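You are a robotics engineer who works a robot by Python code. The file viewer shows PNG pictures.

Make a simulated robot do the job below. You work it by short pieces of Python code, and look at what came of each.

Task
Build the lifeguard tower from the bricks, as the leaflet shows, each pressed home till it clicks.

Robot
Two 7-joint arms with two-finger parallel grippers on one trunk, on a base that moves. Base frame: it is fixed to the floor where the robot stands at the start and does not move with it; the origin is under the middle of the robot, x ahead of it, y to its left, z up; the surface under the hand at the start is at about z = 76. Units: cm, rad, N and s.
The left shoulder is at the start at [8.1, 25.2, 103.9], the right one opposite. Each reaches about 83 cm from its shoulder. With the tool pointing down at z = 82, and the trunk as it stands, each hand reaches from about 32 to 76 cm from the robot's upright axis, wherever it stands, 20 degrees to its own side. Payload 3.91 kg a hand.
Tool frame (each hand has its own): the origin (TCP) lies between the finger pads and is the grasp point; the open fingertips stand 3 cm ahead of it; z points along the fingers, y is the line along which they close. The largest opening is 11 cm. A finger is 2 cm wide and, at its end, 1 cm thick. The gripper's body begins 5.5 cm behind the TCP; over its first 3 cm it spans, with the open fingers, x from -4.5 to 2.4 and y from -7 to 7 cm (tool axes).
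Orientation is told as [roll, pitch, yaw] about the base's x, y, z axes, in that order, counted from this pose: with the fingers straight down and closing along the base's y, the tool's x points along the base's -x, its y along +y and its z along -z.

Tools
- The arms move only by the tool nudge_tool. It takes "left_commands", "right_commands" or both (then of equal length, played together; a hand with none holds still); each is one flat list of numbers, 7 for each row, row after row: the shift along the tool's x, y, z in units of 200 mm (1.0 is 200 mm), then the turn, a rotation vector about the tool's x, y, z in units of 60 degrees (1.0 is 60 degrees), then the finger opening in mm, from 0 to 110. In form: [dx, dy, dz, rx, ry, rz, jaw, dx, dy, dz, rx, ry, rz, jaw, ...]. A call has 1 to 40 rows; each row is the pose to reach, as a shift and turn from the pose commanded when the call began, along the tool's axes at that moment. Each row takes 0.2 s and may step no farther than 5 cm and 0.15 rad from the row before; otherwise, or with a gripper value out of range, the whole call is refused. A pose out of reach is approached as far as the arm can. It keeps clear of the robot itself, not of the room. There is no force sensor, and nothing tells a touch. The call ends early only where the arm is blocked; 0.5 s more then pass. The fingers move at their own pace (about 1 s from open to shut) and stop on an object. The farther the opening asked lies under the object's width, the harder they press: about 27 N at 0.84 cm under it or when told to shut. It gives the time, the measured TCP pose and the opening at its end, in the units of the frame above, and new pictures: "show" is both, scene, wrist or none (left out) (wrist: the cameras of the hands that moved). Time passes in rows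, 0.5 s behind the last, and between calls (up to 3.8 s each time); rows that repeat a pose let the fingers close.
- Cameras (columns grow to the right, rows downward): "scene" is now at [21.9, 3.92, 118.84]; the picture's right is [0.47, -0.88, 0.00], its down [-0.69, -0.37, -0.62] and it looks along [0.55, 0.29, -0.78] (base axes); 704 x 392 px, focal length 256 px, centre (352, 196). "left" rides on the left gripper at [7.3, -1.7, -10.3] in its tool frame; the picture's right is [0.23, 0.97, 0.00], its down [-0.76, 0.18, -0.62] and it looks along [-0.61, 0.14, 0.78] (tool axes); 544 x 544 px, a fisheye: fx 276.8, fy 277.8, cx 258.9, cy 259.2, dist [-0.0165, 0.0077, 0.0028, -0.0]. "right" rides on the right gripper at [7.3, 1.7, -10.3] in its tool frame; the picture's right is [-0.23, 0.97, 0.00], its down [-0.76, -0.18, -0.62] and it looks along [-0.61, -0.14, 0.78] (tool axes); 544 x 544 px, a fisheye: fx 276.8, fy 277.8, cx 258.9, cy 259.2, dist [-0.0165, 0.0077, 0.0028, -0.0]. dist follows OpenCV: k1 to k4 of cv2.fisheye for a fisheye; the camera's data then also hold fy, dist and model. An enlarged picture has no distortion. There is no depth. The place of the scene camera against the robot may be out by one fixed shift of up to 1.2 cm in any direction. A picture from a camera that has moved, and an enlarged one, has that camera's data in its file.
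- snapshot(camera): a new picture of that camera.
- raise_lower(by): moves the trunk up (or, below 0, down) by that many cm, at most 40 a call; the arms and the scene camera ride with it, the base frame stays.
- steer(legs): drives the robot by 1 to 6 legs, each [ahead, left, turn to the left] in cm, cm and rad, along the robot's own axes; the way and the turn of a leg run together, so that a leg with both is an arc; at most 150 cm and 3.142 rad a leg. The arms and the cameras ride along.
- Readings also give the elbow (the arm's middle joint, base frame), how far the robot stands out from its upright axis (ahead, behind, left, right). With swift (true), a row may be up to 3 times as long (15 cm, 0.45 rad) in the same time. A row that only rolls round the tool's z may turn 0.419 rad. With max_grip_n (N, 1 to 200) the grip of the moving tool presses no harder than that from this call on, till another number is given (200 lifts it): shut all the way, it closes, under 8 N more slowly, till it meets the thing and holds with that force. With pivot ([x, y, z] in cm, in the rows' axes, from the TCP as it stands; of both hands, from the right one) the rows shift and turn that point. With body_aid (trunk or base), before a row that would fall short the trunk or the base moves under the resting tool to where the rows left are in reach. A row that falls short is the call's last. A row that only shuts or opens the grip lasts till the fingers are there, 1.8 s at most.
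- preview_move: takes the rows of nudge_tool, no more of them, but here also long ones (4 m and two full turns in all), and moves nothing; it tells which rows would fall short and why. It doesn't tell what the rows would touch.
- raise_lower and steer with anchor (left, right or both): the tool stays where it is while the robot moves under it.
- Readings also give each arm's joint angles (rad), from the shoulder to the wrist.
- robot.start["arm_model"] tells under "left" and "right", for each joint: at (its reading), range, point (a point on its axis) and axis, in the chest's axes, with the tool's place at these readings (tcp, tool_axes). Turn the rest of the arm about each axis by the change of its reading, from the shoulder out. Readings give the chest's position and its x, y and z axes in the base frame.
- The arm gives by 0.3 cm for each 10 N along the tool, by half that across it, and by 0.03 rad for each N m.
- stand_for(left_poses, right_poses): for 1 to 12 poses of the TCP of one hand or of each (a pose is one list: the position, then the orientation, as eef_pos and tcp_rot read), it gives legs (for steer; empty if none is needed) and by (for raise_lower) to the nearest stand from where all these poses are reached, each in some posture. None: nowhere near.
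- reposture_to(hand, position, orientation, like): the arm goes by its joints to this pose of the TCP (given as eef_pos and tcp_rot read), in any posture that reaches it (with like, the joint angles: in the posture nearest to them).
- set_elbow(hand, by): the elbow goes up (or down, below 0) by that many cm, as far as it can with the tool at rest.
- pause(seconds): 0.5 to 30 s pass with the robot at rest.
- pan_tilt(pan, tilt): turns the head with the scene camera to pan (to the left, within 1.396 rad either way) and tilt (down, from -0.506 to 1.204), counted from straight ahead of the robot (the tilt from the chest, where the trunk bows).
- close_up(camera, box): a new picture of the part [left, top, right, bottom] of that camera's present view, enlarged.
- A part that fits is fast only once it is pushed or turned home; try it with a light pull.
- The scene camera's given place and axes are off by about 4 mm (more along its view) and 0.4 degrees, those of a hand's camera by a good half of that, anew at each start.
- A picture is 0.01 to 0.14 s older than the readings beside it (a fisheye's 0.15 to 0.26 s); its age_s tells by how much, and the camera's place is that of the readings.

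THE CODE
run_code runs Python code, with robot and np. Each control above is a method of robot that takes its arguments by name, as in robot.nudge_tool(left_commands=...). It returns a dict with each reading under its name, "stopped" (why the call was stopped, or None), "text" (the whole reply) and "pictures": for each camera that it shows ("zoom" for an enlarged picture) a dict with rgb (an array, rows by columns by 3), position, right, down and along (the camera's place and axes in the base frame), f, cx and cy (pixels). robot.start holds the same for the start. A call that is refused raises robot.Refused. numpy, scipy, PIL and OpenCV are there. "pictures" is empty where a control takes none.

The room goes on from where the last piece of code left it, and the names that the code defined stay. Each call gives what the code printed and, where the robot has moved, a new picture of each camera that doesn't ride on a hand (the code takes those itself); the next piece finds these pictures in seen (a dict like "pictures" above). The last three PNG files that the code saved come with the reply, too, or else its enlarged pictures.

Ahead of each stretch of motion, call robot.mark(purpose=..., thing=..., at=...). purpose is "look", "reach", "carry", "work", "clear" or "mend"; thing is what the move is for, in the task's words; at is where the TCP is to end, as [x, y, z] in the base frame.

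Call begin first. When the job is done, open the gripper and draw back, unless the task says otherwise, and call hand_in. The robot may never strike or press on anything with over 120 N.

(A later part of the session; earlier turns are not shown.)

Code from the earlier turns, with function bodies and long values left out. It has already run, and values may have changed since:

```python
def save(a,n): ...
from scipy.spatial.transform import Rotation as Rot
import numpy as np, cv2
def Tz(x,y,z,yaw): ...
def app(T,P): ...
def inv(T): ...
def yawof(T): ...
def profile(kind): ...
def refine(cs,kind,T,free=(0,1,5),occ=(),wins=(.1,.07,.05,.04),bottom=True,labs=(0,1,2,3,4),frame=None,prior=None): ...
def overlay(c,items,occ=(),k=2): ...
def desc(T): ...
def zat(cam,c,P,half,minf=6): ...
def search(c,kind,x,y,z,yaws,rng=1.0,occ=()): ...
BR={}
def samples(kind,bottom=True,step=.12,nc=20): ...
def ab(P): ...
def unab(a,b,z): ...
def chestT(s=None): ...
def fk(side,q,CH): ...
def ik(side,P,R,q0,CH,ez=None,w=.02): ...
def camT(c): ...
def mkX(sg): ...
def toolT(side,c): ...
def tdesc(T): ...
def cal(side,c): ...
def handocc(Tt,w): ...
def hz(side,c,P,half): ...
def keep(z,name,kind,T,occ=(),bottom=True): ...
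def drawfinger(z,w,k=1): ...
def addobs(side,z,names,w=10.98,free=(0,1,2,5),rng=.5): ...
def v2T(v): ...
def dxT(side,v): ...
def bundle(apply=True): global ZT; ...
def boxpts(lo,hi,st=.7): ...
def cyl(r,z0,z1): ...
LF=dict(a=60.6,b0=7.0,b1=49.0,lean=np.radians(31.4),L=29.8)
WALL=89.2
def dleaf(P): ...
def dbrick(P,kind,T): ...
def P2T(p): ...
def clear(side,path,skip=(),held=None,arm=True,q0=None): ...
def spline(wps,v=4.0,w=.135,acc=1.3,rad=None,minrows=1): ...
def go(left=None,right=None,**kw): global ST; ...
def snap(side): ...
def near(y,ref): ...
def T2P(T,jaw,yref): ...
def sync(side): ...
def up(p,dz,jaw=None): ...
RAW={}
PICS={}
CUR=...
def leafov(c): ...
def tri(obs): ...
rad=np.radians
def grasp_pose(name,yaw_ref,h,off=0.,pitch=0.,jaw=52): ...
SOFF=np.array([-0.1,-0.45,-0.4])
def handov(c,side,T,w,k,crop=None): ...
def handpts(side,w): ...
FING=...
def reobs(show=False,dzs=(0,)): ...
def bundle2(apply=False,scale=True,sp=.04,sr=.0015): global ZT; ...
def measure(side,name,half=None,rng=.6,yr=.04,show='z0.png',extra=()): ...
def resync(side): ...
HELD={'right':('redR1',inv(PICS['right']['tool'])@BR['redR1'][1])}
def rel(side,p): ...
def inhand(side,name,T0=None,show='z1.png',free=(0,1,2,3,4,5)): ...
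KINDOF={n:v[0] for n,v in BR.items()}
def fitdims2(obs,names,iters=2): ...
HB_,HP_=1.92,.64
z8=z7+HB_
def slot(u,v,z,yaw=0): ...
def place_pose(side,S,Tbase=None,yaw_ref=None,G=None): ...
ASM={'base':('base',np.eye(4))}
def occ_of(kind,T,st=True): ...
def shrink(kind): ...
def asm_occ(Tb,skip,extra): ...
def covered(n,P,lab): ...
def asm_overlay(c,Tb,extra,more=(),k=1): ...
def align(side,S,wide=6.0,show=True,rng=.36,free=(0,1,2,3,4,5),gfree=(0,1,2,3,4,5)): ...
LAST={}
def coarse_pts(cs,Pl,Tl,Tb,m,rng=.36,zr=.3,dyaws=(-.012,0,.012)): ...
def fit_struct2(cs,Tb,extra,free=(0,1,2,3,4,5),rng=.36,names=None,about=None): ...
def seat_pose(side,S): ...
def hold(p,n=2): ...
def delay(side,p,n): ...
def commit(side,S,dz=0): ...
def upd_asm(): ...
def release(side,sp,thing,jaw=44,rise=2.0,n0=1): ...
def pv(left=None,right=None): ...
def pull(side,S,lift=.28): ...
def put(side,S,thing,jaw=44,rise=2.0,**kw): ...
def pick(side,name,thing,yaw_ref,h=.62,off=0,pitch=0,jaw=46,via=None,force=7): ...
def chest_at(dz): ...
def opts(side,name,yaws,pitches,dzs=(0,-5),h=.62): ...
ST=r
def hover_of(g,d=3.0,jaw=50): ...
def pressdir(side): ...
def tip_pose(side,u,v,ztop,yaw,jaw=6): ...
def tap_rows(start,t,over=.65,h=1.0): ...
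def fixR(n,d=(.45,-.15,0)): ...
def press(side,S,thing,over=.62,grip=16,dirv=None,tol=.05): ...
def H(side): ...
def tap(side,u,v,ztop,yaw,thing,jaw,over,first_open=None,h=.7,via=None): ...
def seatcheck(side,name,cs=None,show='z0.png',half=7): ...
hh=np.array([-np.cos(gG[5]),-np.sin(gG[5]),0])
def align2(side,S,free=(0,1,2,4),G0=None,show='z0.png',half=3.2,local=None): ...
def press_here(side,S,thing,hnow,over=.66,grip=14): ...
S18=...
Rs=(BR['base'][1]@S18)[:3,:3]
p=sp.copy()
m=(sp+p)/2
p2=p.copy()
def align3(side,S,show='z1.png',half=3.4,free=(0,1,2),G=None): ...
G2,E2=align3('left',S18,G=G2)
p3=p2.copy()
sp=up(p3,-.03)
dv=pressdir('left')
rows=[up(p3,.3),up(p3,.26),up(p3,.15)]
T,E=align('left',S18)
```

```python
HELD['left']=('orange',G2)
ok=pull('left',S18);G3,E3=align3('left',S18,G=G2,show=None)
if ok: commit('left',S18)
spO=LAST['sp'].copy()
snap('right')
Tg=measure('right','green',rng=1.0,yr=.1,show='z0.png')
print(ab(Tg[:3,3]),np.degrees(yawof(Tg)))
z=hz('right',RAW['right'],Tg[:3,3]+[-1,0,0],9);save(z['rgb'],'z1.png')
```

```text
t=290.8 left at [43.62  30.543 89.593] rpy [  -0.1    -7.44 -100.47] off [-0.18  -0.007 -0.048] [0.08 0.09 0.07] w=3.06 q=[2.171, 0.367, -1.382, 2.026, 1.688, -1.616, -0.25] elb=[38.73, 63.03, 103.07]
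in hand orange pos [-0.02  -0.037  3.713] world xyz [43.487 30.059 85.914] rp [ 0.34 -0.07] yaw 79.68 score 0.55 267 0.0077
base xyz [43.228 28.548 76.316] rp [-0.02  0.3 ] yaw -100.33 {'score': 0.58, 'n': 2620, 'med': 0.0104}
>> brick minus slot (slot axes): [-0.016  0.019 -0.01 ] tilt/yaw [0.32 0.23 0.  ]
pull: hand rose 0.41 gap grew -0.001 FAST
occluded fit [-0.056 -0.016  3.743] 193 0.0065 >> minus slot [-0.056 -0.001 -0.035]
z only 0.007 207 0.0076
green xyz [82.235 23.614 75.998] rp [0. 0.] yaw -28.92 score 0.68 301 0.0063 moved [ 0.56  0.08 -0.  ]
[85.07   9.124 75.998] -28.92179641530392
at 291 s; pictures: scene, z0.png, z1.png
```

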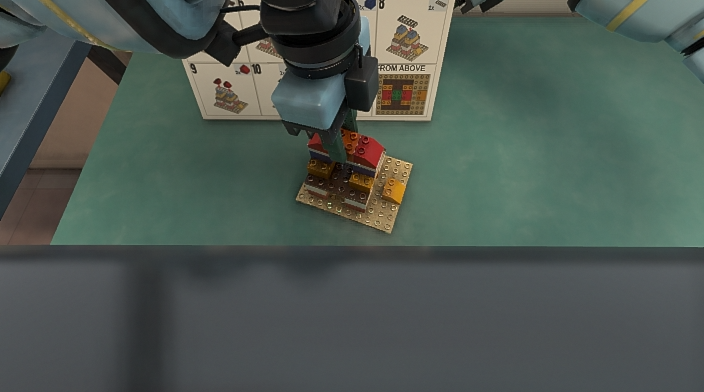

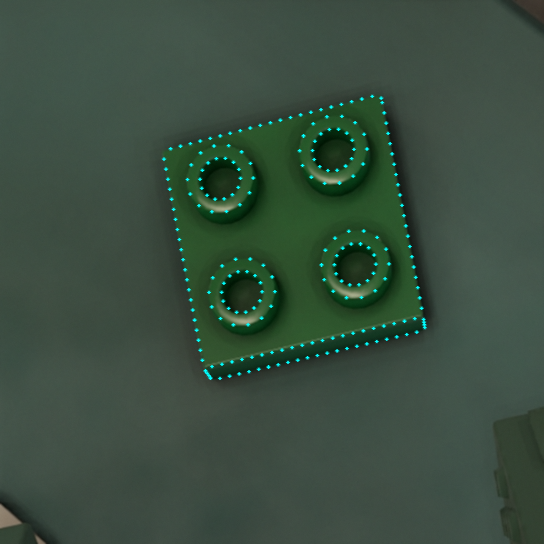

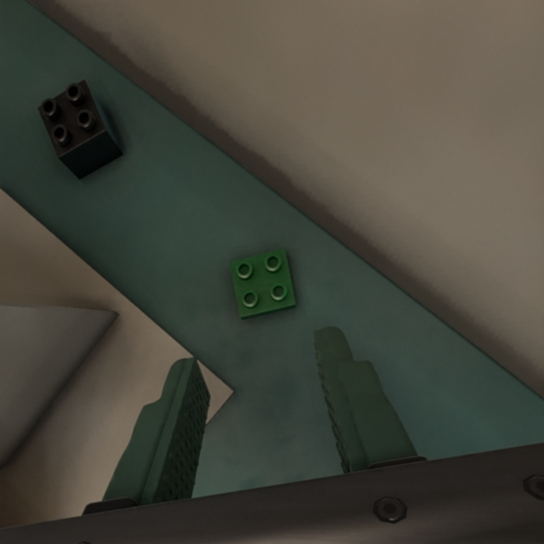

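```python
def bp(c,u,v,zz=76.):
    d=np.array(c['along'])+np.array(c['right'])*(u-c['cx'])/c['f']+np.array(c['down'])*(v-c['cy'])/c['f'];p=np.array(c['position']);return p+d*(zz-p[2])/d[2]
for nm,(u,v,zz) in dict(edge1=(26,0,76),edge2=(300,207,76),edge3=(543,399,76),corner=(234,391,76.1),sheet2=(0,190,76.1),brace=(118,312,76.1),brace2=(0,470,76.1),black=(85,150,76)).items(): print(nm,ab(bp(z,u,v,zz)).round(2))
print(WALL, LF if not isinstance(LF,np.ndarray) else LF.shape)
for pt in(33,36,38,40,43):
  for jw in (42,46):
    g=grasp_pose('green',rad(-119),.1,0,rad(pt),jw);print(pt,jw,clear('right',[g],skip=['green'],arm=False)[0])
print(FING, HB_, HP_)
```

```text
edge1 [89.49 32.26 76.  ]
edge2 [89.71 10.35 76.  ]
edge3 [89.54 -6.2  76.  ]
corner [79.45  6.59 76.1 ]
sheet2 [79.5  26.27 76.1 ]
brace [78.53 15.14 76.1 ]
brace2 [65.86 15.07 76.1 ]
black [84.71 23.16 76.  ]
89.2 {'a': 60.4, 'b0': 6.5, 'b1': 49.0, 'lean': np.float64(0.5235987755982988), 'L': 30.1}
33 42 {'wall': (0.8, (0, 'cam')), 'leaf': (3.2, (0, 'wrist'))}
33 46 {'wall': (0.8, (0, 'cam')), 'leaf': (3.2, (0, 'wrist'))}
36 42 {'wall': (1.1, (0, 'finger'))}
36 46 {'wall': (1.0, (0, 'finger'))}
38 42 {'wall': (1.1, (0, 'finger'))}
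38 46 {'wall': (1.0, (0, 'finger'))}
40 42 {'wall': (1.2, (0, 'finger'))}
40 46 {'wall': (1.0, (0, 'finger'))}
43 42 {'wall': (1.2, (0, 'finger'))}
43 46 {'wall': (1.0, (0, 'finger'))}
[('left', {'position': array([42.08, 54.64, 97.26]), 'right': array([ 0.808, -0.589, -0.003]), 'down': array([-0.459, -0.634,  0.622]), 'along': array([-0.368, -0.501, -0.783]), 'f': 1282.6, 'cx': 826.2, 'cy': 584.2, 'age_s': 0.217, 'rgb': array([[[ 60,  89,  80],
        [ 60,  89,  80],
        [ 61,  90,  81],
        ...,
        [ 87, 107,  97],
        [ 88, 106,  96],
        [ 88, 106,  95]],

       [[ 60,  88,  79],
        [ 61,  89,  79],
        [ 61,  90,  80],
        ...,
        [ 84, 104,  94],
        [ 84, 103,  93],
        [ 85, 103,  93]],

       [[ 62,  89,  80],
        [ 61,  89,  79],
        [ 61,  89,  80],
        ...,
        [ 82, 103,  93],
        [ 82, 102,  92],
        [ 82, 102,  91]],

       ...,

       [[ 37,  54,  42],
        [ 37,  54,  43],
        [ 38,  55,  45],
        ...,
        [ 65,  92,  83],
        [ 66,  94,  84],
        [ 65,  93,  82]],

       [[ 38,  56,  44],
        [ 38,  56,  44],
        [ 39,  57,  46],
        ...,
        [ 65,  93,  84],
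        [ 65,  94,  84],
        [ 65,  94,  83]],

       [[ 39,  57,  46],
        [ 38,  57,  45],
        [ 38,  57,  45],
        ...,
        [ 65,  94,  85],
        [ 65,  93,  84],
        [ 66,  94,  84]]], shape=(544, 544, 3), dtype=uint8), 'tool': array([[ 0.757,  0.654, -0.002, 37.633],
       [ 0.654, -0.757,  0.003, 48.587],
       [ 0.001, -0.004, -1.   , 86.949],
       [ 0.   ,  0.   ,  0.   ,  1.   ]]), 'side': 'left'}, 10.98, [(1, -1, 346, 196), (-1, -1, 348, 357)]), ('left', {'position': array([42.08, 54.64, 97.26]), 'right': array([ 0.808, -0.589, -0.003]), 'down': array([-0.459, -0.634,  0.622]), 'along': array([-0.368, -0.501, -0.783]), 'f': 1398.3, 'cx': -259.6, 'cy': 371.6, 'age_s': 0.217, 'rgb': array([[[63, 84, 76],
        [64, 84, 77],
        [64, 84, 77],
        ...,
        [67, 97, 85],
        [68, 97, 85],
        [69, 97, 86]],

       [[63, 84, 75],
        [65, 86, 77],
        [64, 85, 77],
        ...,
        [68, 97, 85],
        [68, 96, 85],
        [68, 96, 86]],

       [[64, 86, 76],
        [64, 86, 76],
        [64, 86, 77],
        ...,
        [68, 97, 86],
        [69, 98, 87],
        [68, 96, 87]],

       ...,

       [[59, 90, 80],
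        [59, 89, 80],
        [60, 90, 81],
        ...,
        [47, 70, 58],
        [48, 70, 58],
        [47, 69, 57]],

       [[59, 90, 81],
        [58, 89, 80],
        [59, 90, 81],
        ...,
        [46, 67, 56],
        [49, 71, 59],
        [48, 70, 59]],

       [[57, 88, 79],
        [58, 89, 80],
        [57, 88, 80],
        ...,
        [46, 68, 57],
        [47, 69, 58],
        [48, 71, 60]]], shape=(544, 544, 3), dtype=uint8), 'tool': array([[ 0.757,  0.654, -0.002, 37.633],
       [ 0.654, -0.757,  0.003, 48.587],
       [ 0.001, -0.004, -1.   , 86.949],
       [ 0.   ,  0.   ,  0.   ,  1.   ]]), 'side': 'left'}, 10.98, [(1, 1, 279, 177), (-1, 1, 206, 320)]), ('left', {'position': array([41.837, 54.655, 90.354]), 'right': array([ 0.81 , -0.586,  0.002]), 'down': array([-0.461, -0.636,  0.619]), 'along': array([-0.361, -0.502, -0.786]), 'f': 989.3, 'cx': 277.6, 'cy': 449.4, 'age_s': 0.229, 'rgb': array([[[ 49,  66,  58],
        [ 50,  68,  60],
        [ 52,  70,  60],
        ...,
        [ 68,  90,  79],
        [ 69,  90,  80],
        [ 68,  91,  81]],

       [[ 49,  67,  58],
        [ 49,  67,  59],
        [ 52,  70,  61],
        ...,
        [ 71,  92,  81],
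        [ 72,  93,  82],
        [ 70,  92,  81]],

       [[ 50,  68,  60],
        [ 51,  69,  61],
        [ 53,  71,  62],
        ...,
        [ 73,  94,  82],
        [ 74,  95,  84],
        [ 73,  94,  83]],

       ...,

       [[ 70, 104,  92],
        [ 71, 105,  94],
        [ 71, 105,  94],
        ...,
        [ 53,  76,  62],
        [ 54,  76,  62],
        [ 55,  77,  62]],

       [[ 72, 106,  95],
        [ 72, 106,  95],
        [ 73, 107,  95],
        ...,
        [ 53,  76,  61],
        [ 52,  75,  61],
        [ 53,  75,  61]],

       [[ 71, 105,  95],
        [ 73, 106,  95],
        [ 72, 105,  94],
        ...,
        [ 53,  75,  59],
        [ 53,  75,  61],
        [ 52,  75,  61]]], shape=(544, 544, 3), dtype=uint8), 'tool': array([[ 0.756,  0.655,  0.001, 37.619],
       [ 0.655, -0.756,  0.002, 48.445],
       [ 0.002, -0.001, -1.   , 79.976],
       [ 0.   ,  0.   ,  0.   ,  1.   ]]), 'side': 'left'}, 1.97, [(1, -1, 231.5, 219.0), (1, 1, 375.0, 251.0), (-1, 1, 341.0, 361.0)]), ('right', {'position': array([60.704, 18.357, 94.291]), 'right': array([ 0.942, -0.336,  0.001]), 'down': array([-0.262, -0.736,  0.624]), 'along': array([-0.209, -0.588, -0.781]), 'f': 875.9, 'cx': 292.4, 'cy': 438.9, 'age_s': 0.237, 'rgb': array([[[ 80, 101,  87],
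        [ 82, 101,  89],
        [ 84, 102,  91],
        ...,
        [ 55,  70,  63],
        [ 56,  72,  64],
        [ 56,  72,  63]],

       [[ 82, 101,  88],
        [ 82, 101,  88],
        [ 83, 101,  90],
        ...,
        [ 56,  72,  64],
        [ 56,  71,  63],
        [ 58,  74,  65]],

       [[ 83, 102,  89],
        [ 83, 101,  89],
        [ 82, 100,  89],
        ...,
        [ 56,  72,  64],
        [ 58,  73,  65],
        [ 57,  73,  64]],

       ...,

       [[ 40,  54,  41],
        [ 40,  53,  41],
        [ 41,  55,  42],
        ...,
        [ 58,  73,  66],
        [ 38,  49,  41],
        [ 24,  31,  22]],

       [[ 40,  54,  41],
        [ 41,  54,  41],
        [ 41,  54,  40],
        ...,
        [ 64,  81,  74],
        [ 50,  63,  55],
        [ 34,  45,  36]],

       [[ 40,  53,  40],
        [ 41,  53,  40],
        [ 42,  54,  40],
        ...,
        [ 66,  84,  77],
        [ 61,  77,  70],
        [ 50,  64,  56]]], shape=(544, 544, 3), dtype=uint8), 'tool': array([[ 0.109,  0.994,  0.   , 58.336],
       [ 0.994, -0.109, -0.003, 11.426],
       [-0.003,  0.001, -1.   , 84.342],
       [ 0.   ,  0.   ,  0.   ,  1.   ]]), 'side': 'right'}, 5.58, [(1, -1, 105.5, 280.5), (-1, -1, 144.5, 376.0), (1, 1, 461.0, 203.5)])] 1.92 0.64
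at 291 s; pictures: none, as the robot has not moved
```

```python
PG=rad(36);OFFG=.55
gG=rel('right',grasp_pose('green',rad(-119),.06,OFFG,PG,44));hG=gG.copy();hG[:3]+=-hh*.5+[0,0,1.6];hG[6]=45
pR=spline([CUR['right'],hG],v=2.0,acc=.6,minrows=5)
print(clear('right',np.vstack([pR,gG]),skip=['green'])[0])
wL=np.array([42,56,96,0,0,rad(-88),44.])
pL=np.vstack([up(spO,-.03),up(spO,-.03,44),spline([up(spO,-.03,44),up(spO,4.2,44),wL],rad=[1.5])])
print(clear('left',pL[2:],skip=['orange'],arm=False)[0],len(pL),len(pR))
if pv(left=pL,right=delay('right',pR,len(pL)-len(pR)-2)):
    robot.mark(purpose='clear',thing='orange brick',at=[float(x) for x in pL[4,:3]])
    go(left=pL[:4])
    robot.mark(purpose='reach',thing='green plate',at=[float(x) for x in gG[:3]])
    n=max(len(pL)-4,len(pR)+2)
    go(left=hold(pL[4:],n-len(pL)+4),right=hold(pR,n-len(pR)))
    Tg=measure('right','green',rng=.4,yr=.03,show='z0.png');print(ab(Tg[:3,3]))
    z=hz('right',RAW['right'],Tg[:3,3],6);save(z['rgb'],'z1.png')
```

```text
{'wall': (0.7, (7, 'finger')), 'leaf': (2.3, (0, 'body')), 'forearm-leaf': (2.8, 6)}
{'slopeL': (0.6, (0, 'finger')), 'slopeR': (0.8, (0, 'finger')), 'plateW': (1.1, (0, 'finger')), 'blueL': (1.8, (0, 'finger')), 'blueR': (2.1, (0, 'finger'))} 13 7
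preview: every row is in reach
t=292.3 left at [43.665 30.508 91.919] rpy [  -0.06   -7.34 -100.44] off [-0.135 -0.046 -0.216] [0.17 0.03 0.11] w=4.38 q=[2.236, 0.361, -1.354, 2.011, 1.759, -1.637, -0.246] elb=[39.31, 62.89, 104.64]
t=294.4 left at [41.792 56.076 95.899] rpy [ -0.02  -0.07 -87.85] off [-0.208  0.076 -0.101] [-0.07  0.01  0.15] w=4.38 q=[2.274, 1.04, -1.258, 2.138, 1.838, -1.874, -0.555] elb=[23.0, 78.66, 104.75]
t=294.4 right at [81.299 22.015 80.639] rpy [   0.05   36.38 -119.35] off [-0.069 -0.216 -0.068] [ 0.31 -0.22 -0.36] w=4.49 q=[1.962, 0.363, -1.306, 0.904, -1.581, 1.009, -0.454] elb=[49.96, -4.53, 96.06]
green xyz [82.091 23.563 76.013] rp [0. 0.] yaw -29.05 score 0.68 325 0.01 moved [-0.14 -0.05  0.02]
[84.92   9.098 76.013]
at 294 s; pictures: scene, z0.png, z1.png
```

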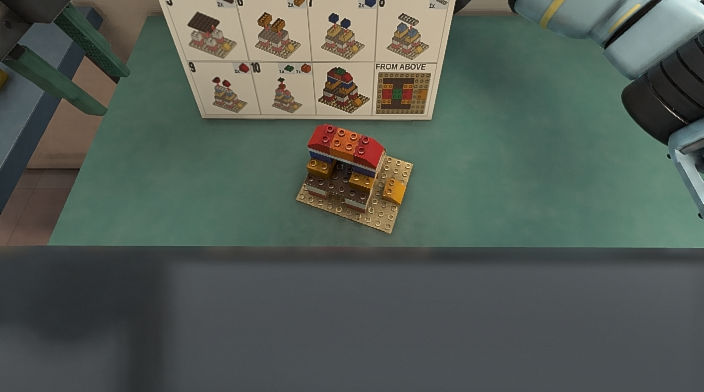

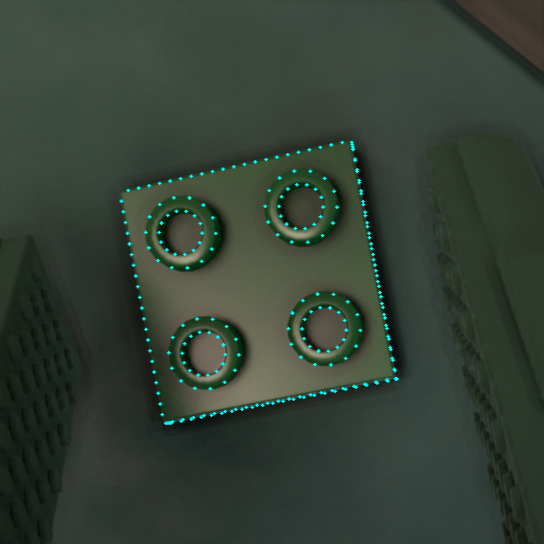

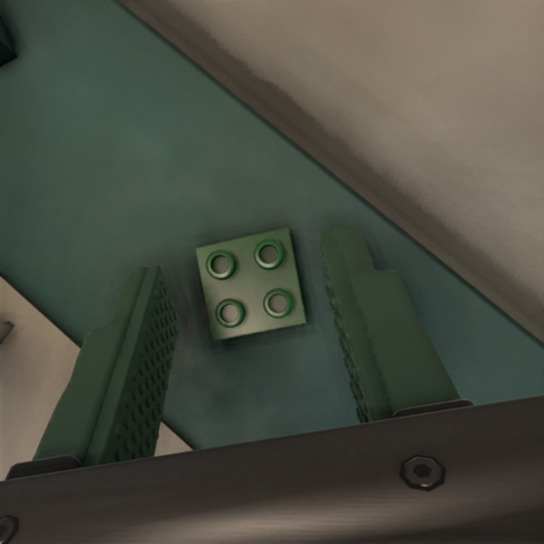

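```python
ok=pick('right','green','green plate',rad(-119),h=.03,off=OFFG,pitch=PG,jaw=43)
z=hz('right',RAW['right'],Tg[:3,3],4);save(z['rgb'],'z0.png')
```

```text
clearance {'wall': (0.8, (3, 'finger')), 'leaf': (3.1, (0, 'wrist'))}
t=296.6 right at [81.67  22.663 79.049] rpy [  -0.05   35.74 -119.06] off [ 0.099 -0.055 -0.076] [-0.21  0.16 -0.31] w=3.14 q=[1.946, 0.323, -1.306, 0.836, -1.576, 1.0, -0.497] elb=[50.14, -3.6, 95.45]
in hand green pos [-0.902 -0.051  3.21 ] world xyz [82.177 23.688 75.917] rp [-0.72  1.5 ] yaw -28.84 score 0.55 249 0.0086
HELD
at 297 s; pictures: scene, z1.png, z0.png
```

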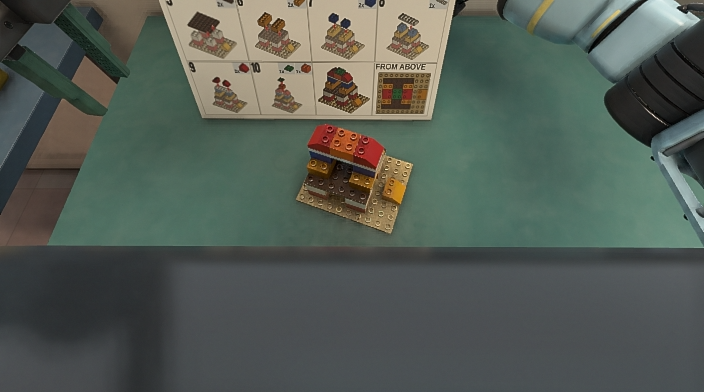

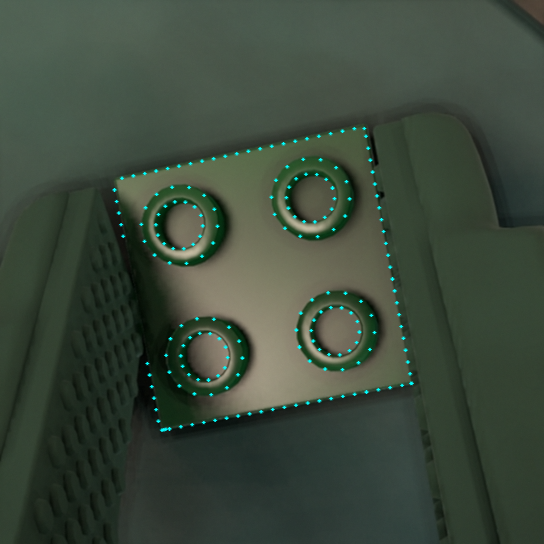

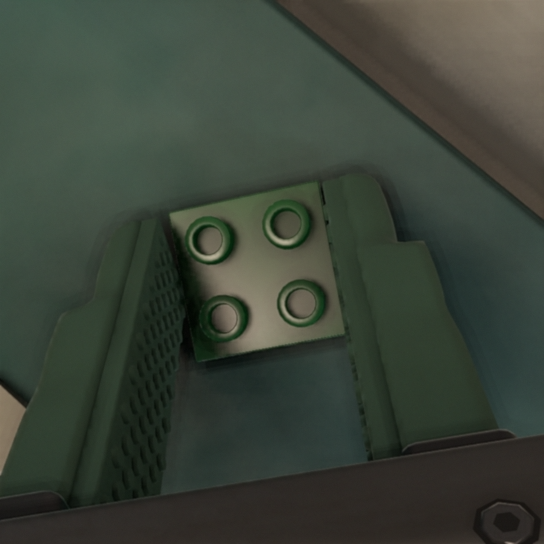

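```python
S19=slot(-1.6,0,z8,0)
pp=place_pose('right',S19,yaw_ref=rad(-100));print(pp.round(2))
robot.mark(purpose='carry',thing='green plate',at=[float(x) for x in pp[:3]])
c0=CUR['right'].copy();a=up(c0,1.5);a[:3]+=-hh*.5
go(right=hold(np.array([up(c0,.3),(up(c0,.3)+a)/2,a])),max_grip_n=9)
G,z=inhand('right','green')
print(np.degrees(Rot.from_matrix(G[:3,:3]).as_euler('xyz')))
```

```text
[43.35 28.98 90.65  0.    0.63 -1.75  0.  ]
t=297.7 right at [81.355 22.263 80.5  ] rpy [  -0.07   35.74 -119.02] off [ 0.03  -0.02  -0.126] [-0.2   0.18 -0.26] w=3.14 q=[1.963, 0.353, -1.306, 0.888, -1.58, 1.021, -0.463] elb=[50.05, -4.46, 95.99]
in hand green pos [-0.947 -0.043  3.304] world xyz [81.878 23.3   77.265] rp [0.23 0.49] yaw -28.96 score 0.61 275 0.0058
[144.489  -0.366  90.24 ]
at 298 s; pictures: scene, z1.png
```

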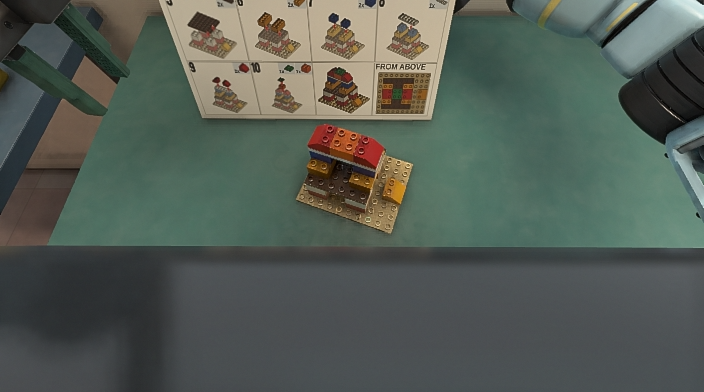

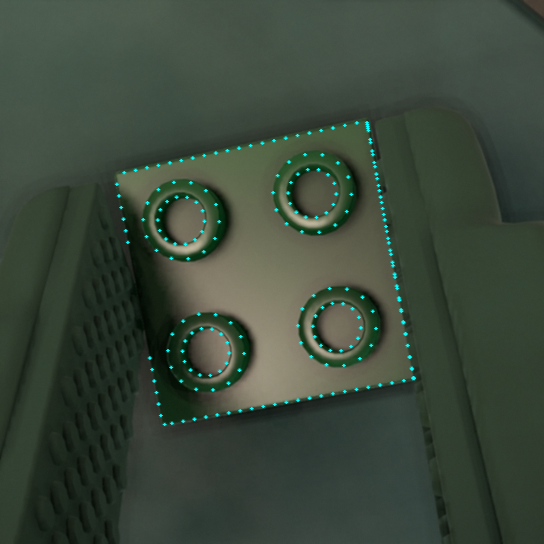

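```python
pp=place_pose('right',S19,yaw_ref=rad(-100));hR=up(pp,1.1)
c0=CUR['right'].copy()
def W(a,b,z,yaw): 
    p=c0.copy();p[:3]=unab(a,b,z);p[5]=rad(yaw);return p
print(ab(hR[:3]))
pC=spline([c0,W(79.5,2.5,85,-119),W(73,-2.5,88,-117),W(58,-1,93,-108),W(ab(hR[:3])[0]+1,ab(hR[:3])[1]-4,hR[2]+1.8,-101),up(hR,.9),hR],rad=[3,5,7,3,.8],v=3.2)
print(len(pC),clear('right',pC,held=H('right'))[0])
if pv(right=pC):
    go(right=hold(pC))
    kq=int(np.round((yawof(inv(BR['base'][1])@PICS['right']['tool']@HELD['right'][1]))/(np.pi/2)));S19=slot(-1.6,0,z8,kq*np.pi/2);print('quarter',kq)
    T,E=align('right',S19);G2,E2,e2=align2('right',S19,show='z1.png')
```

```text
[47.679 21.074 91.85 ]
20 {'slopeR': (0.7, (19, 'brick')), 'orange': (0.7, (19, 'brick')), 'slopeL': (0.7, (19, 'brick')), 'wall': (1.6, (0, 'body')), 'plateW': (2.6, (19, 'brick')), 'leaf': (2.7, (2, 'body')), 'forearm-leaf': (3.1, 0), 'blueR': (3.2, (19, 'brick')), 'blueL': (3.3, (19, 'brick'))}
preview: every row is in reach
t=302.2 right at [43.324 28.867 91.799] rpy [  -0.05   35.78 -100.56] off [-0.021 -0.09  -0.05 ] [-0.21  0.08 -0.19] w=3.14 q=[2.108, 0.564, -1.328, 2.327, -1.796, 1.223, 0.572] elb=[49.1, -11.18, 100.95]
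quarter 1
in hand green pos [-0.938 -0.054  3.284] world xyz [43.481 30.017 88.586] rp [-1.33  1.77] yaw -10.19 score 0.57 283 0.0087
base xyz [43.358 28.554 76.004] rp [-0.08 -0.12] yaw -100.30 {'score': 0.58, 'n': 1827, 'med': 0.0089}
>> brick minus slot (slot axes): [-0.157 -0.165  1.065] tilt/yaw [-1.21  1.7   0.12]
constrained [-0.944 -0.039  3.301] 307 0.0094 >> minus slot [-0.142 -0.159  1.048] [-1.01 -0.04 -0.23]
at 302 s; pictures: scene, z0.png, z1.png
```

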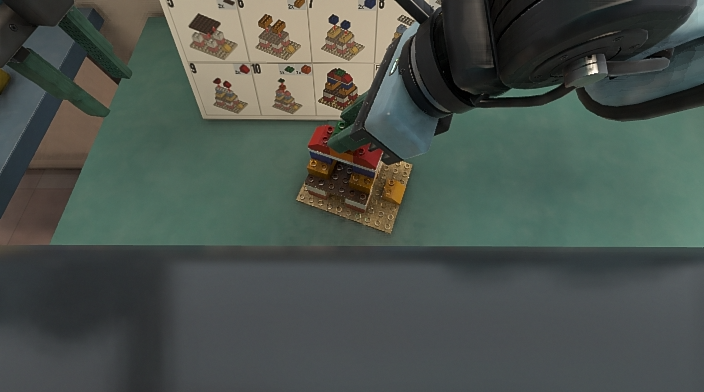

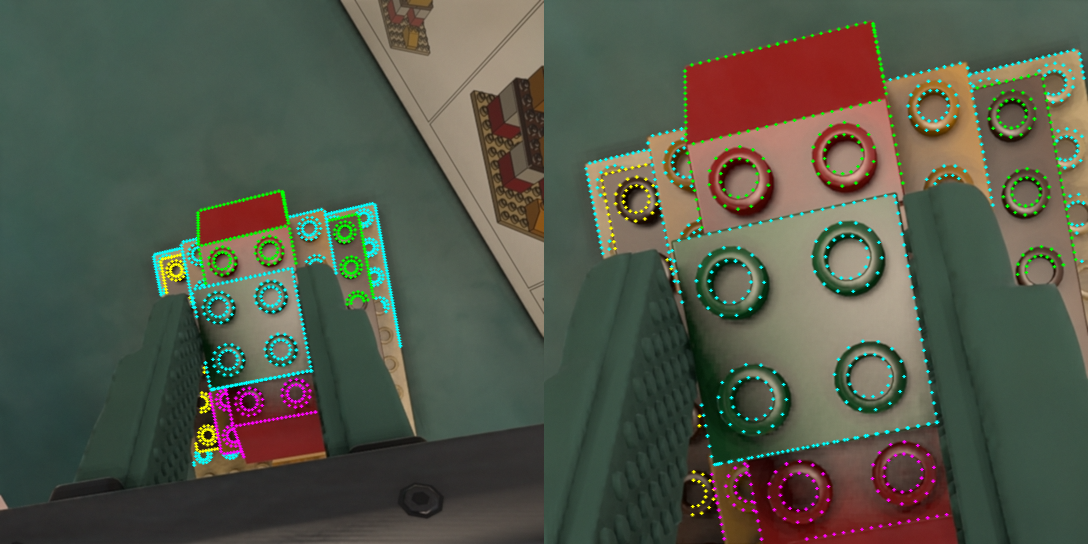

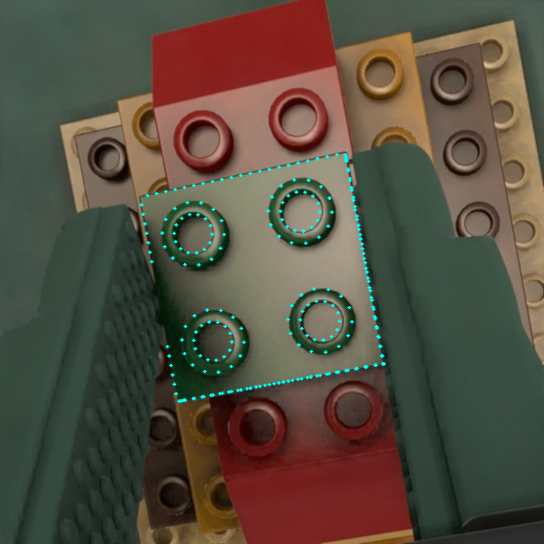

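```python
HELD['right']=('green',G2);LAST['e']=np.array([e2[0],e2[1],-0.1])
sp=seat_pose('right',S19)
go(right=[up(sp,.75),up(sp,.47),up(sp,.47),up(sp,.47)],max_grip_n=12)
T,E=align('right',S19);G2,E2,e2=align2('right',S19,show='z1.png')
```

```text
t=303.1 right at [43.442 29.176 91.088] rpy [  -0.     35.77 -100.56] off [-0.072  0.089 -0.183] [-0.22  0.04 -0.31] w=3.12 q=[2.094, 0.56, -1.339, 2.321, -1.815, 1.218, 0.569] elb=[49.17, -10.9, 101.0]
in hand green pos [-0.926 -0.045  3.261] world xyz [43.609 30.319 87.901] rp [-1.48  1.11] yaw -10.22 score 0.63 273 0.0098
base xyz [43.344 28.664 75.824] rp [-0.01 -0.12] yaw -100.38 {'score': 0.58, 'n': 1799, 'med': 0.0087}
>> brick minus slot (slot axes): [-0.039  0.05   0.56 ] tilt/yaw [-1.35  1.1   0.16]
constrained [-0.935 -0.037  3.271] 299 0.0082 >> minus slot [-0.032  0.049  0.547] [-1.15 -0.   -0.18]
at 303 s; pictures: scene, z0.png, z1.png
```

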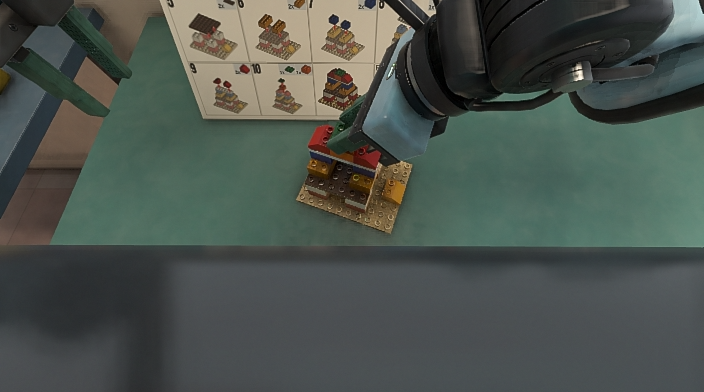

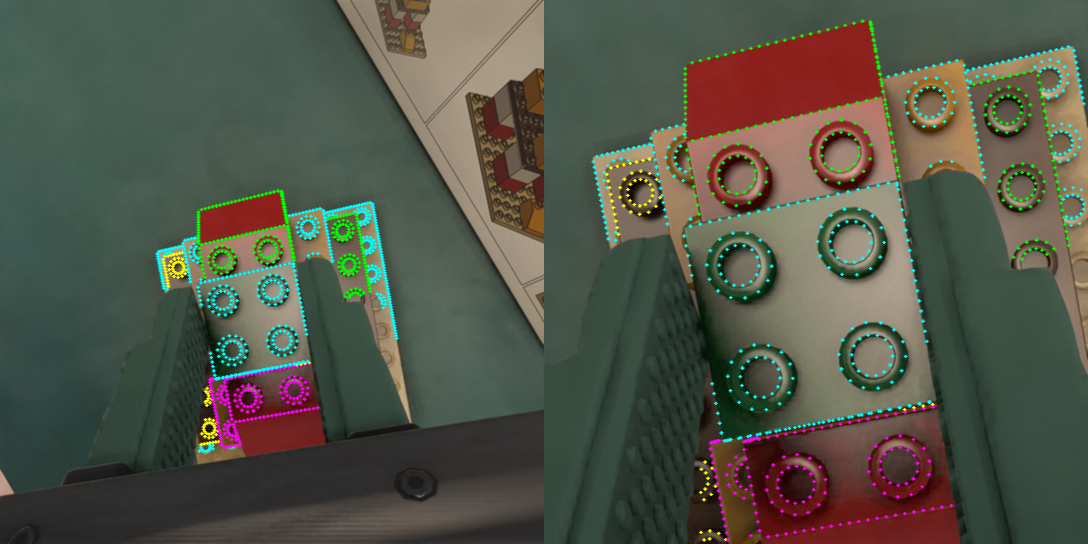

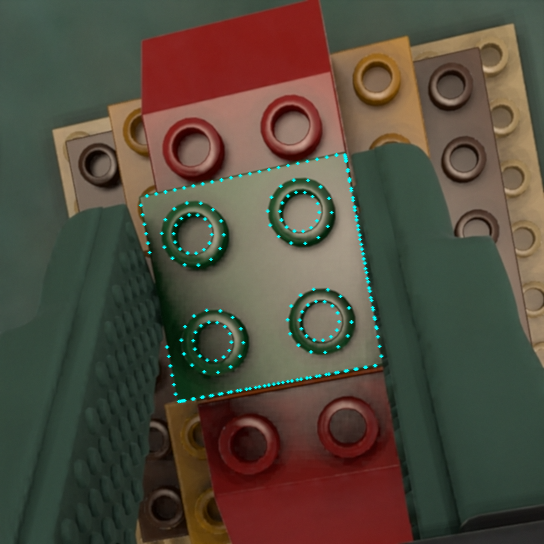

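```python
HELD['right']=('green',G2);LAST['e']=np.array([e2[0],e2[1],-0.05])
sp=seat_pose('right',S19)
robot.mark(purpose='work',thing='green plate',at=[float(x) for x in sp[:3]])
go(right=[up(sp,.45),up(sp,.27),up(sp,.27),up(sp,.27)])
T,E=align('right',S19);G2,E2,e2=align2('right',S19,show='z1.png')
```

```text
t=304.0 right at [43.503 29.071 90.961] rpy [  -0.12   35.82 -100.64] off [-0.034  0.039 -0.033] [-0.16  0.13 -0.37] w=3.12 q=[2.091, 0.562, -1.342, 2.32, -1.82, 1.216, 0.565] elb=[49.15, -11.41, 100.51]
in hand green pos [-0.934 -0.045  3.266] world xyz [43.665 30.215 87.767] rp [-1.75  1.35] yaw -10.13 score 0.64 271 0.0096
base xyz [43.292 28.589 75.981] rp [-0.15 -0.1 ] yaw -100.37 {'score': 0.57, 'n': 1859, 'med': 0.0092}
>> brick minus slot (slot axes): [0.044 0.047 0.269] tilt/yaw [-1.65  1.2   0.25]
constrained [-0.943 -0.038  3.282] 299 0.0077 >> minus slot [0.051 0.048 0.25 ] [-1.23 -0.05 -0.19]
at 304 s; pictures: scene, z0.png, z1.png
```

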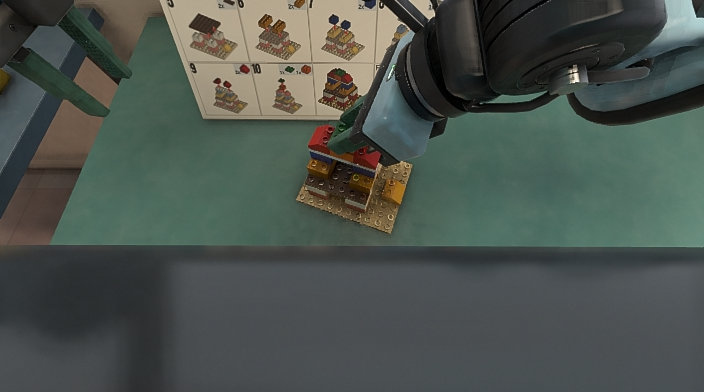

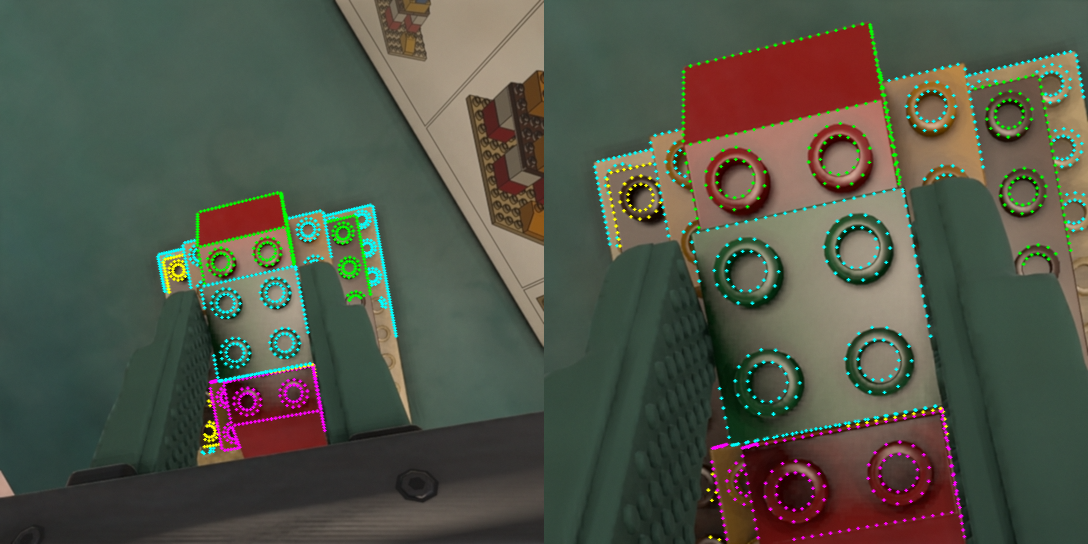

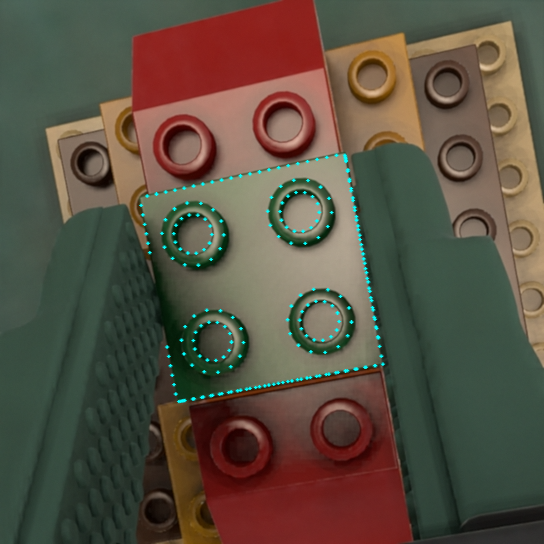

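```python
HELD['right']=('green',G2)
Rs=(BR['base'][1]@S19)[:3,:3];p3=sp.copy();p3[:3]+=Rs@np.array([-.04,-.045,0]);LAST['sp']=p3
dv=pressdir('right');rows=[up(p3,.26),up(p3,.22),up(p3,.1)]
for d in [.05,.25,.47,.7,.7,.7]: q=p3.copy();q[:3]+=dv*d;rows.append(q)
go(right=rows,max_grip_n=16);LAST['zp']=PICS['right']['tool'][2,3]
T,E=align('right',S19);LAST['Ep']=E.copy();G3,E3,e3=align2('right',S19,show=None)
c0=robot.snapshot(camera='scene')['pictures']['scene'];zz=zat('scene',c0,app(Tz(*SOFF,0)@BR['base'][1]@S19,[0,0,0]),5);save(zz['rgb'],'z1.png')
```

```text
t=305.9 right at [43.521 29.016 90.524] rpy [   0.24   36.23 -100.33] off [ 0.002 -0.143  0.378] [ 0.19 -0.23 -0.28] w=3.12 q=[2.079, 0.567, -1.346, 2.328, -1.84, 1.211, 0.569] elb=[49.18, -11.72, 100.35]
in hand green pos [-0.948 -0.048  3.295] world xyz [43.7   30.185 87.306] rp [-1.03  1.08] yaw -10.11 score 0.63 271 0.0083
base xyz [43.445 28.597 75.9  ] rp [-0.05 -0.03] yaw -100.24 {'score': 0.58, 'n': 1756, 'med': 0.0094}
>> brick minus slot (slot axes): [-0.041  0.002 -0.113] tilt/yaw [-1.    1.03  0.13]
constrained [-0.965 -0.045  3.326] 306 0.0082 >> minus slot [-0.038  0.006 -0.148] [-0.83 -0.24 -0.24]
at 306 s; pictures: scene, z0.png, z1.png
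```

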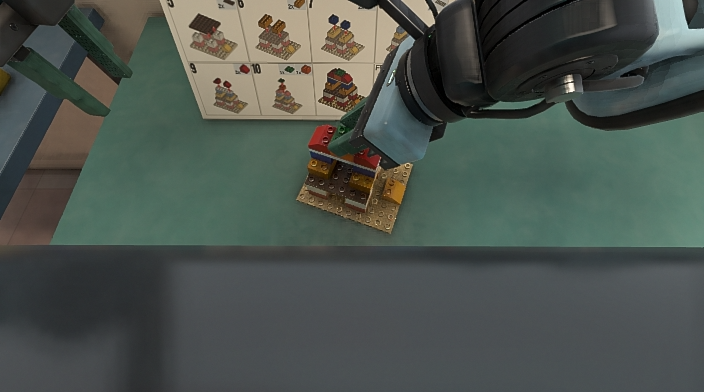

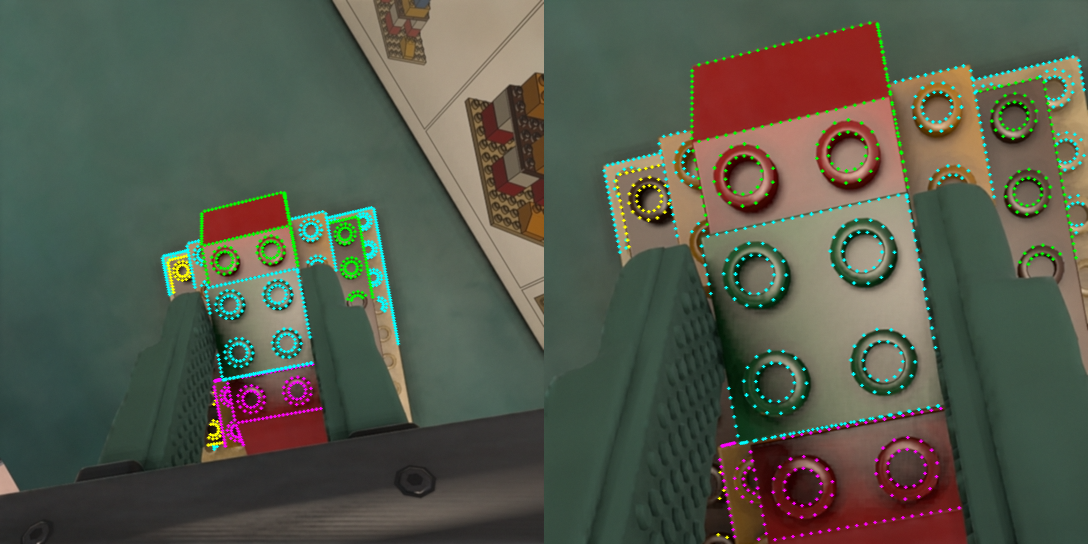

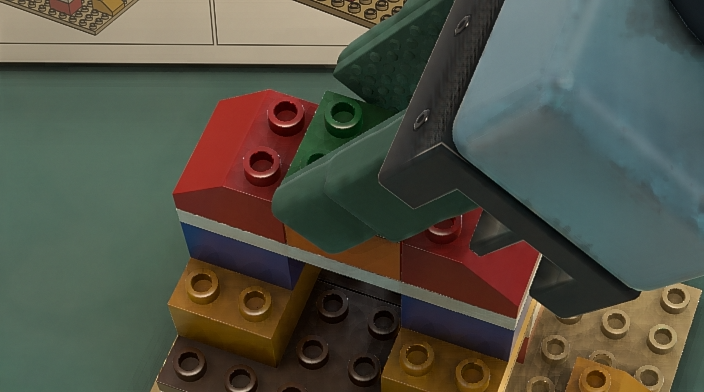

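```python
Tb0=BR['base'][1].copy();ASM['green']=('p22',S19)
try: T_=seatcheck('scene','green',show='z0.png',half=5)
finally:
    del ASM['green'];BR['base'][1]=Tb0;upd_asm()
snap('left');zl=hz('left',RAW['left'],app(Tb0@S19,[0,0,-1]),5);save(zl['rgb'],'z1.png')
```

```text
green scene base xyz [43.225 28.094 75.743] rp [-0.48 -0.23] yaw -100.78 {'score': 0.57, 'n': 2176, 'med': 0.0093} | z only 0.07 86 0.0106 | z, tilt 0.055 [0.69 0.31]
at 306 s; pictures: z0.png, z1.png
```

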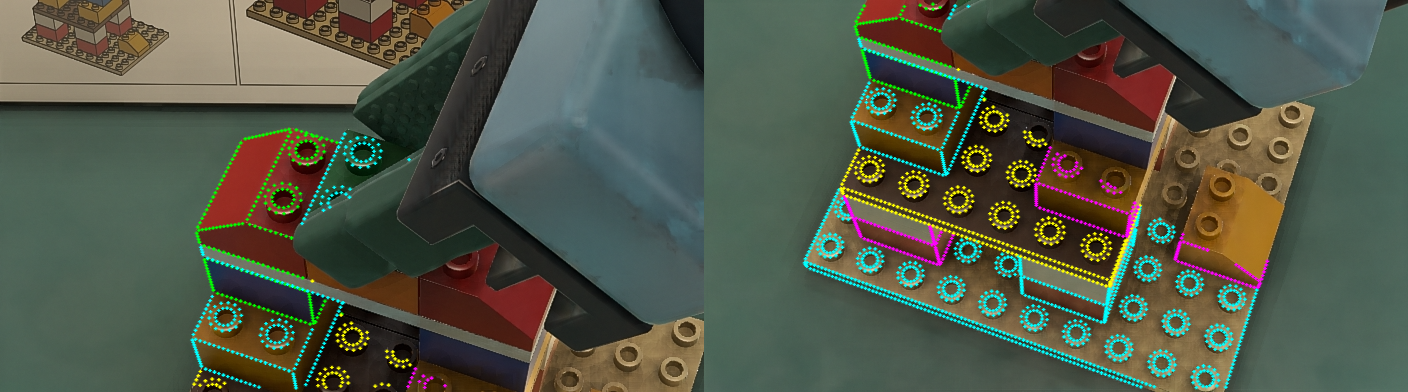

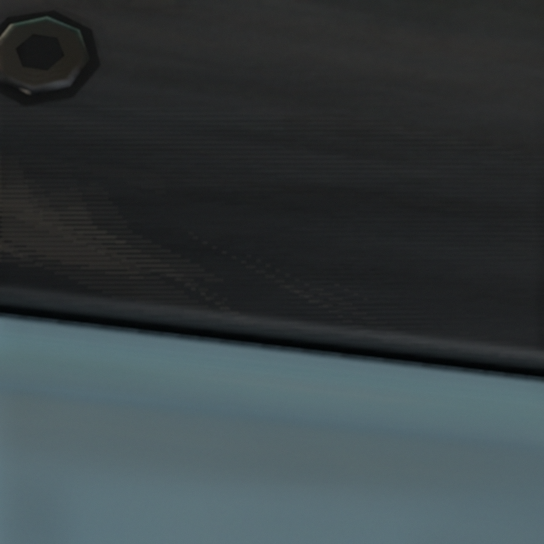

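```python
rows=[]
for d in [.85,1.0,1.0,1.0]: q=p3.copy();q[:3]+=dv*d;rows.append(q)
go(right=rows);LAST['zp']=PICS['right']['tool'][2,3]
T,E=align('right',S19);LAST['Ep']=E.copy();G3,E3,e3=align2('right',S19,show=None)
Tb0=BR['base'][1].copy();ASM['green']=('p22',S19)
try: T_=seatcheck('scene','green',show='z1.png',half=5)
finally:
    del ASM['green'];BR['base'][1]=Tb0;upd_asm()
```

```text
t=306.8 right at [43.558 29.059 90.603] rpy [   0.25   36.29 -100.42] off [ 0.026 -0.169  0.706] [ 0.24 -0.25 -0.37] w=3.12 q=[2.077, 0.565, -1.347, 2.327, -1.845, 1.211, 0.571] elb=[49.09, -11.43, 100.24]
in hand green pos [-0.873 -0.031  3.197] world xyz [43.756 30.232 87.509] rp [-0.39  0.96] yaw -10.11 score 0.61 265 0.01
base xyz [43.484 28.634 76.049] rp [-0.05 -0.04] yaw -100.29 {'score': 0.57, 'n': 1750, 'med': 0.0087}
>> brick minus slot (slot axes): [-0.027  0.013 -0.059] tilt/yaw [-0.35  0.91  0.18]
constrained [-0.894 -0.034  3.26 ] 263 0.0092 >> minus slot [-0.03   0.032 -0.122] [ 0.82 -0.26 -0.28]
green scene base xyz [43.208 28.131 75.743] rp [-0.46 -0.2 ] yaw -100.78 {'score': 0.58, 'n': 2084, 'med': 0.0093} | z only 0.005 96 0.0137 | z, tilt -0.015 [1.41 0.15]
at 307 s; pictures: scene, z0.png, z1.png
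```

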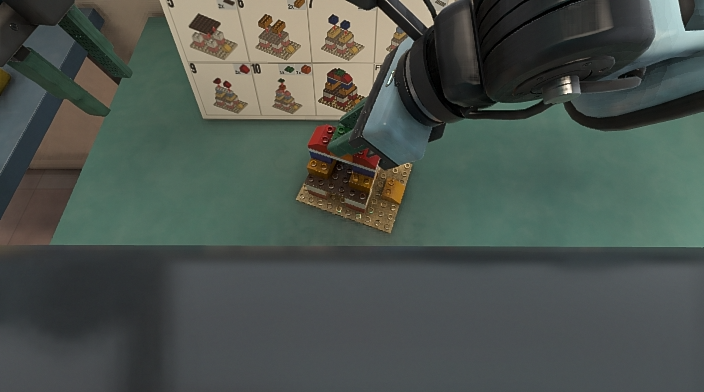

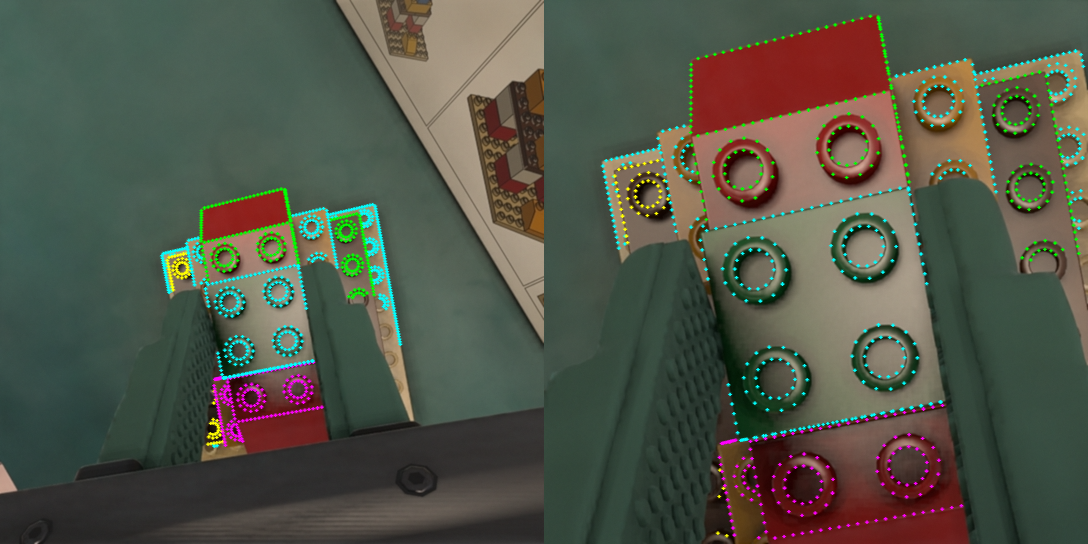

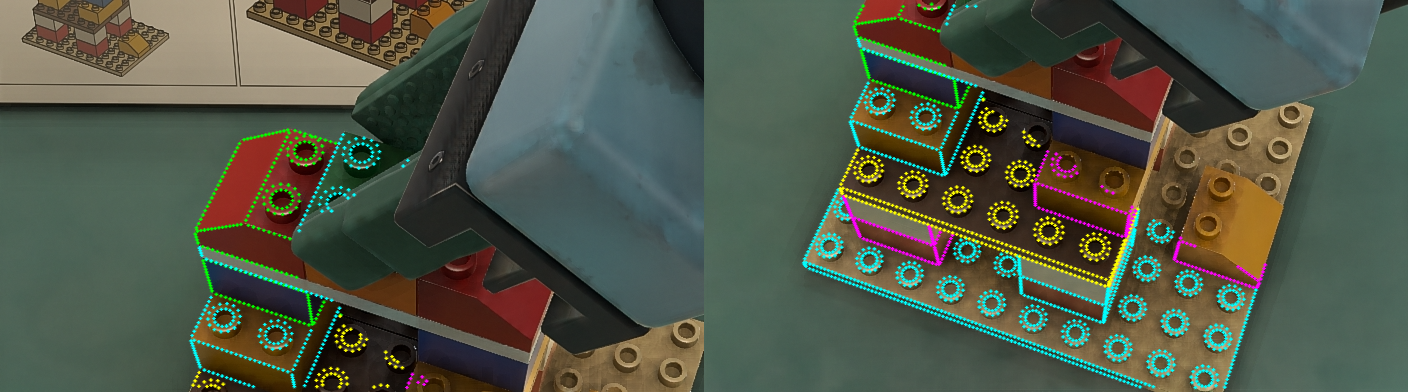

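```python
LAST['sp']=up(p3,-.16);HELD['right']=('green',G3)
ok=pull('right',S19,lift=.28);G4,E4,e4=align2('right',S19,show=None)
```

```text
t=307.9 right at [43.471 29.03  90.76 ] rpy [  -0.08   35.83 -100.54] off [-0.019  0.035 -0.084] [-0.15  0.09 -0.3 ] w=3.12 q=[2.082, 0.562, -1.34, 2.323, -1.827, 1.218, 0.567] elb=[49.33, -11.18, 100.4]
in hand green pos [-0.883 -0.049  3.233] world xyz [43.633 30.197 87.622] rp [-0.44  1.94] yaw -10.02 score 0.59 240 0.0111
base xyz [43.342 28.551 76.198] rp [-0.17 -0.25] yaw -100.26 {'score': 0.56, 'n': 1775, 'med': 0.0089}
>> brick minus slot (slot axes): [-0.04   0.022 -0.089] tilt/yaw [-0.19  1.78  0.25]
pull: hand rose 0.16 gap grew -0.03 FAST
constrained [-0.898 -0.037  3.27 ] 265 0.009 >> minus slot [-0.028  0.031 -0.127] [ 0.83 -0.1  -0.23]
at 308 s; pictures: scene, z0.png
```

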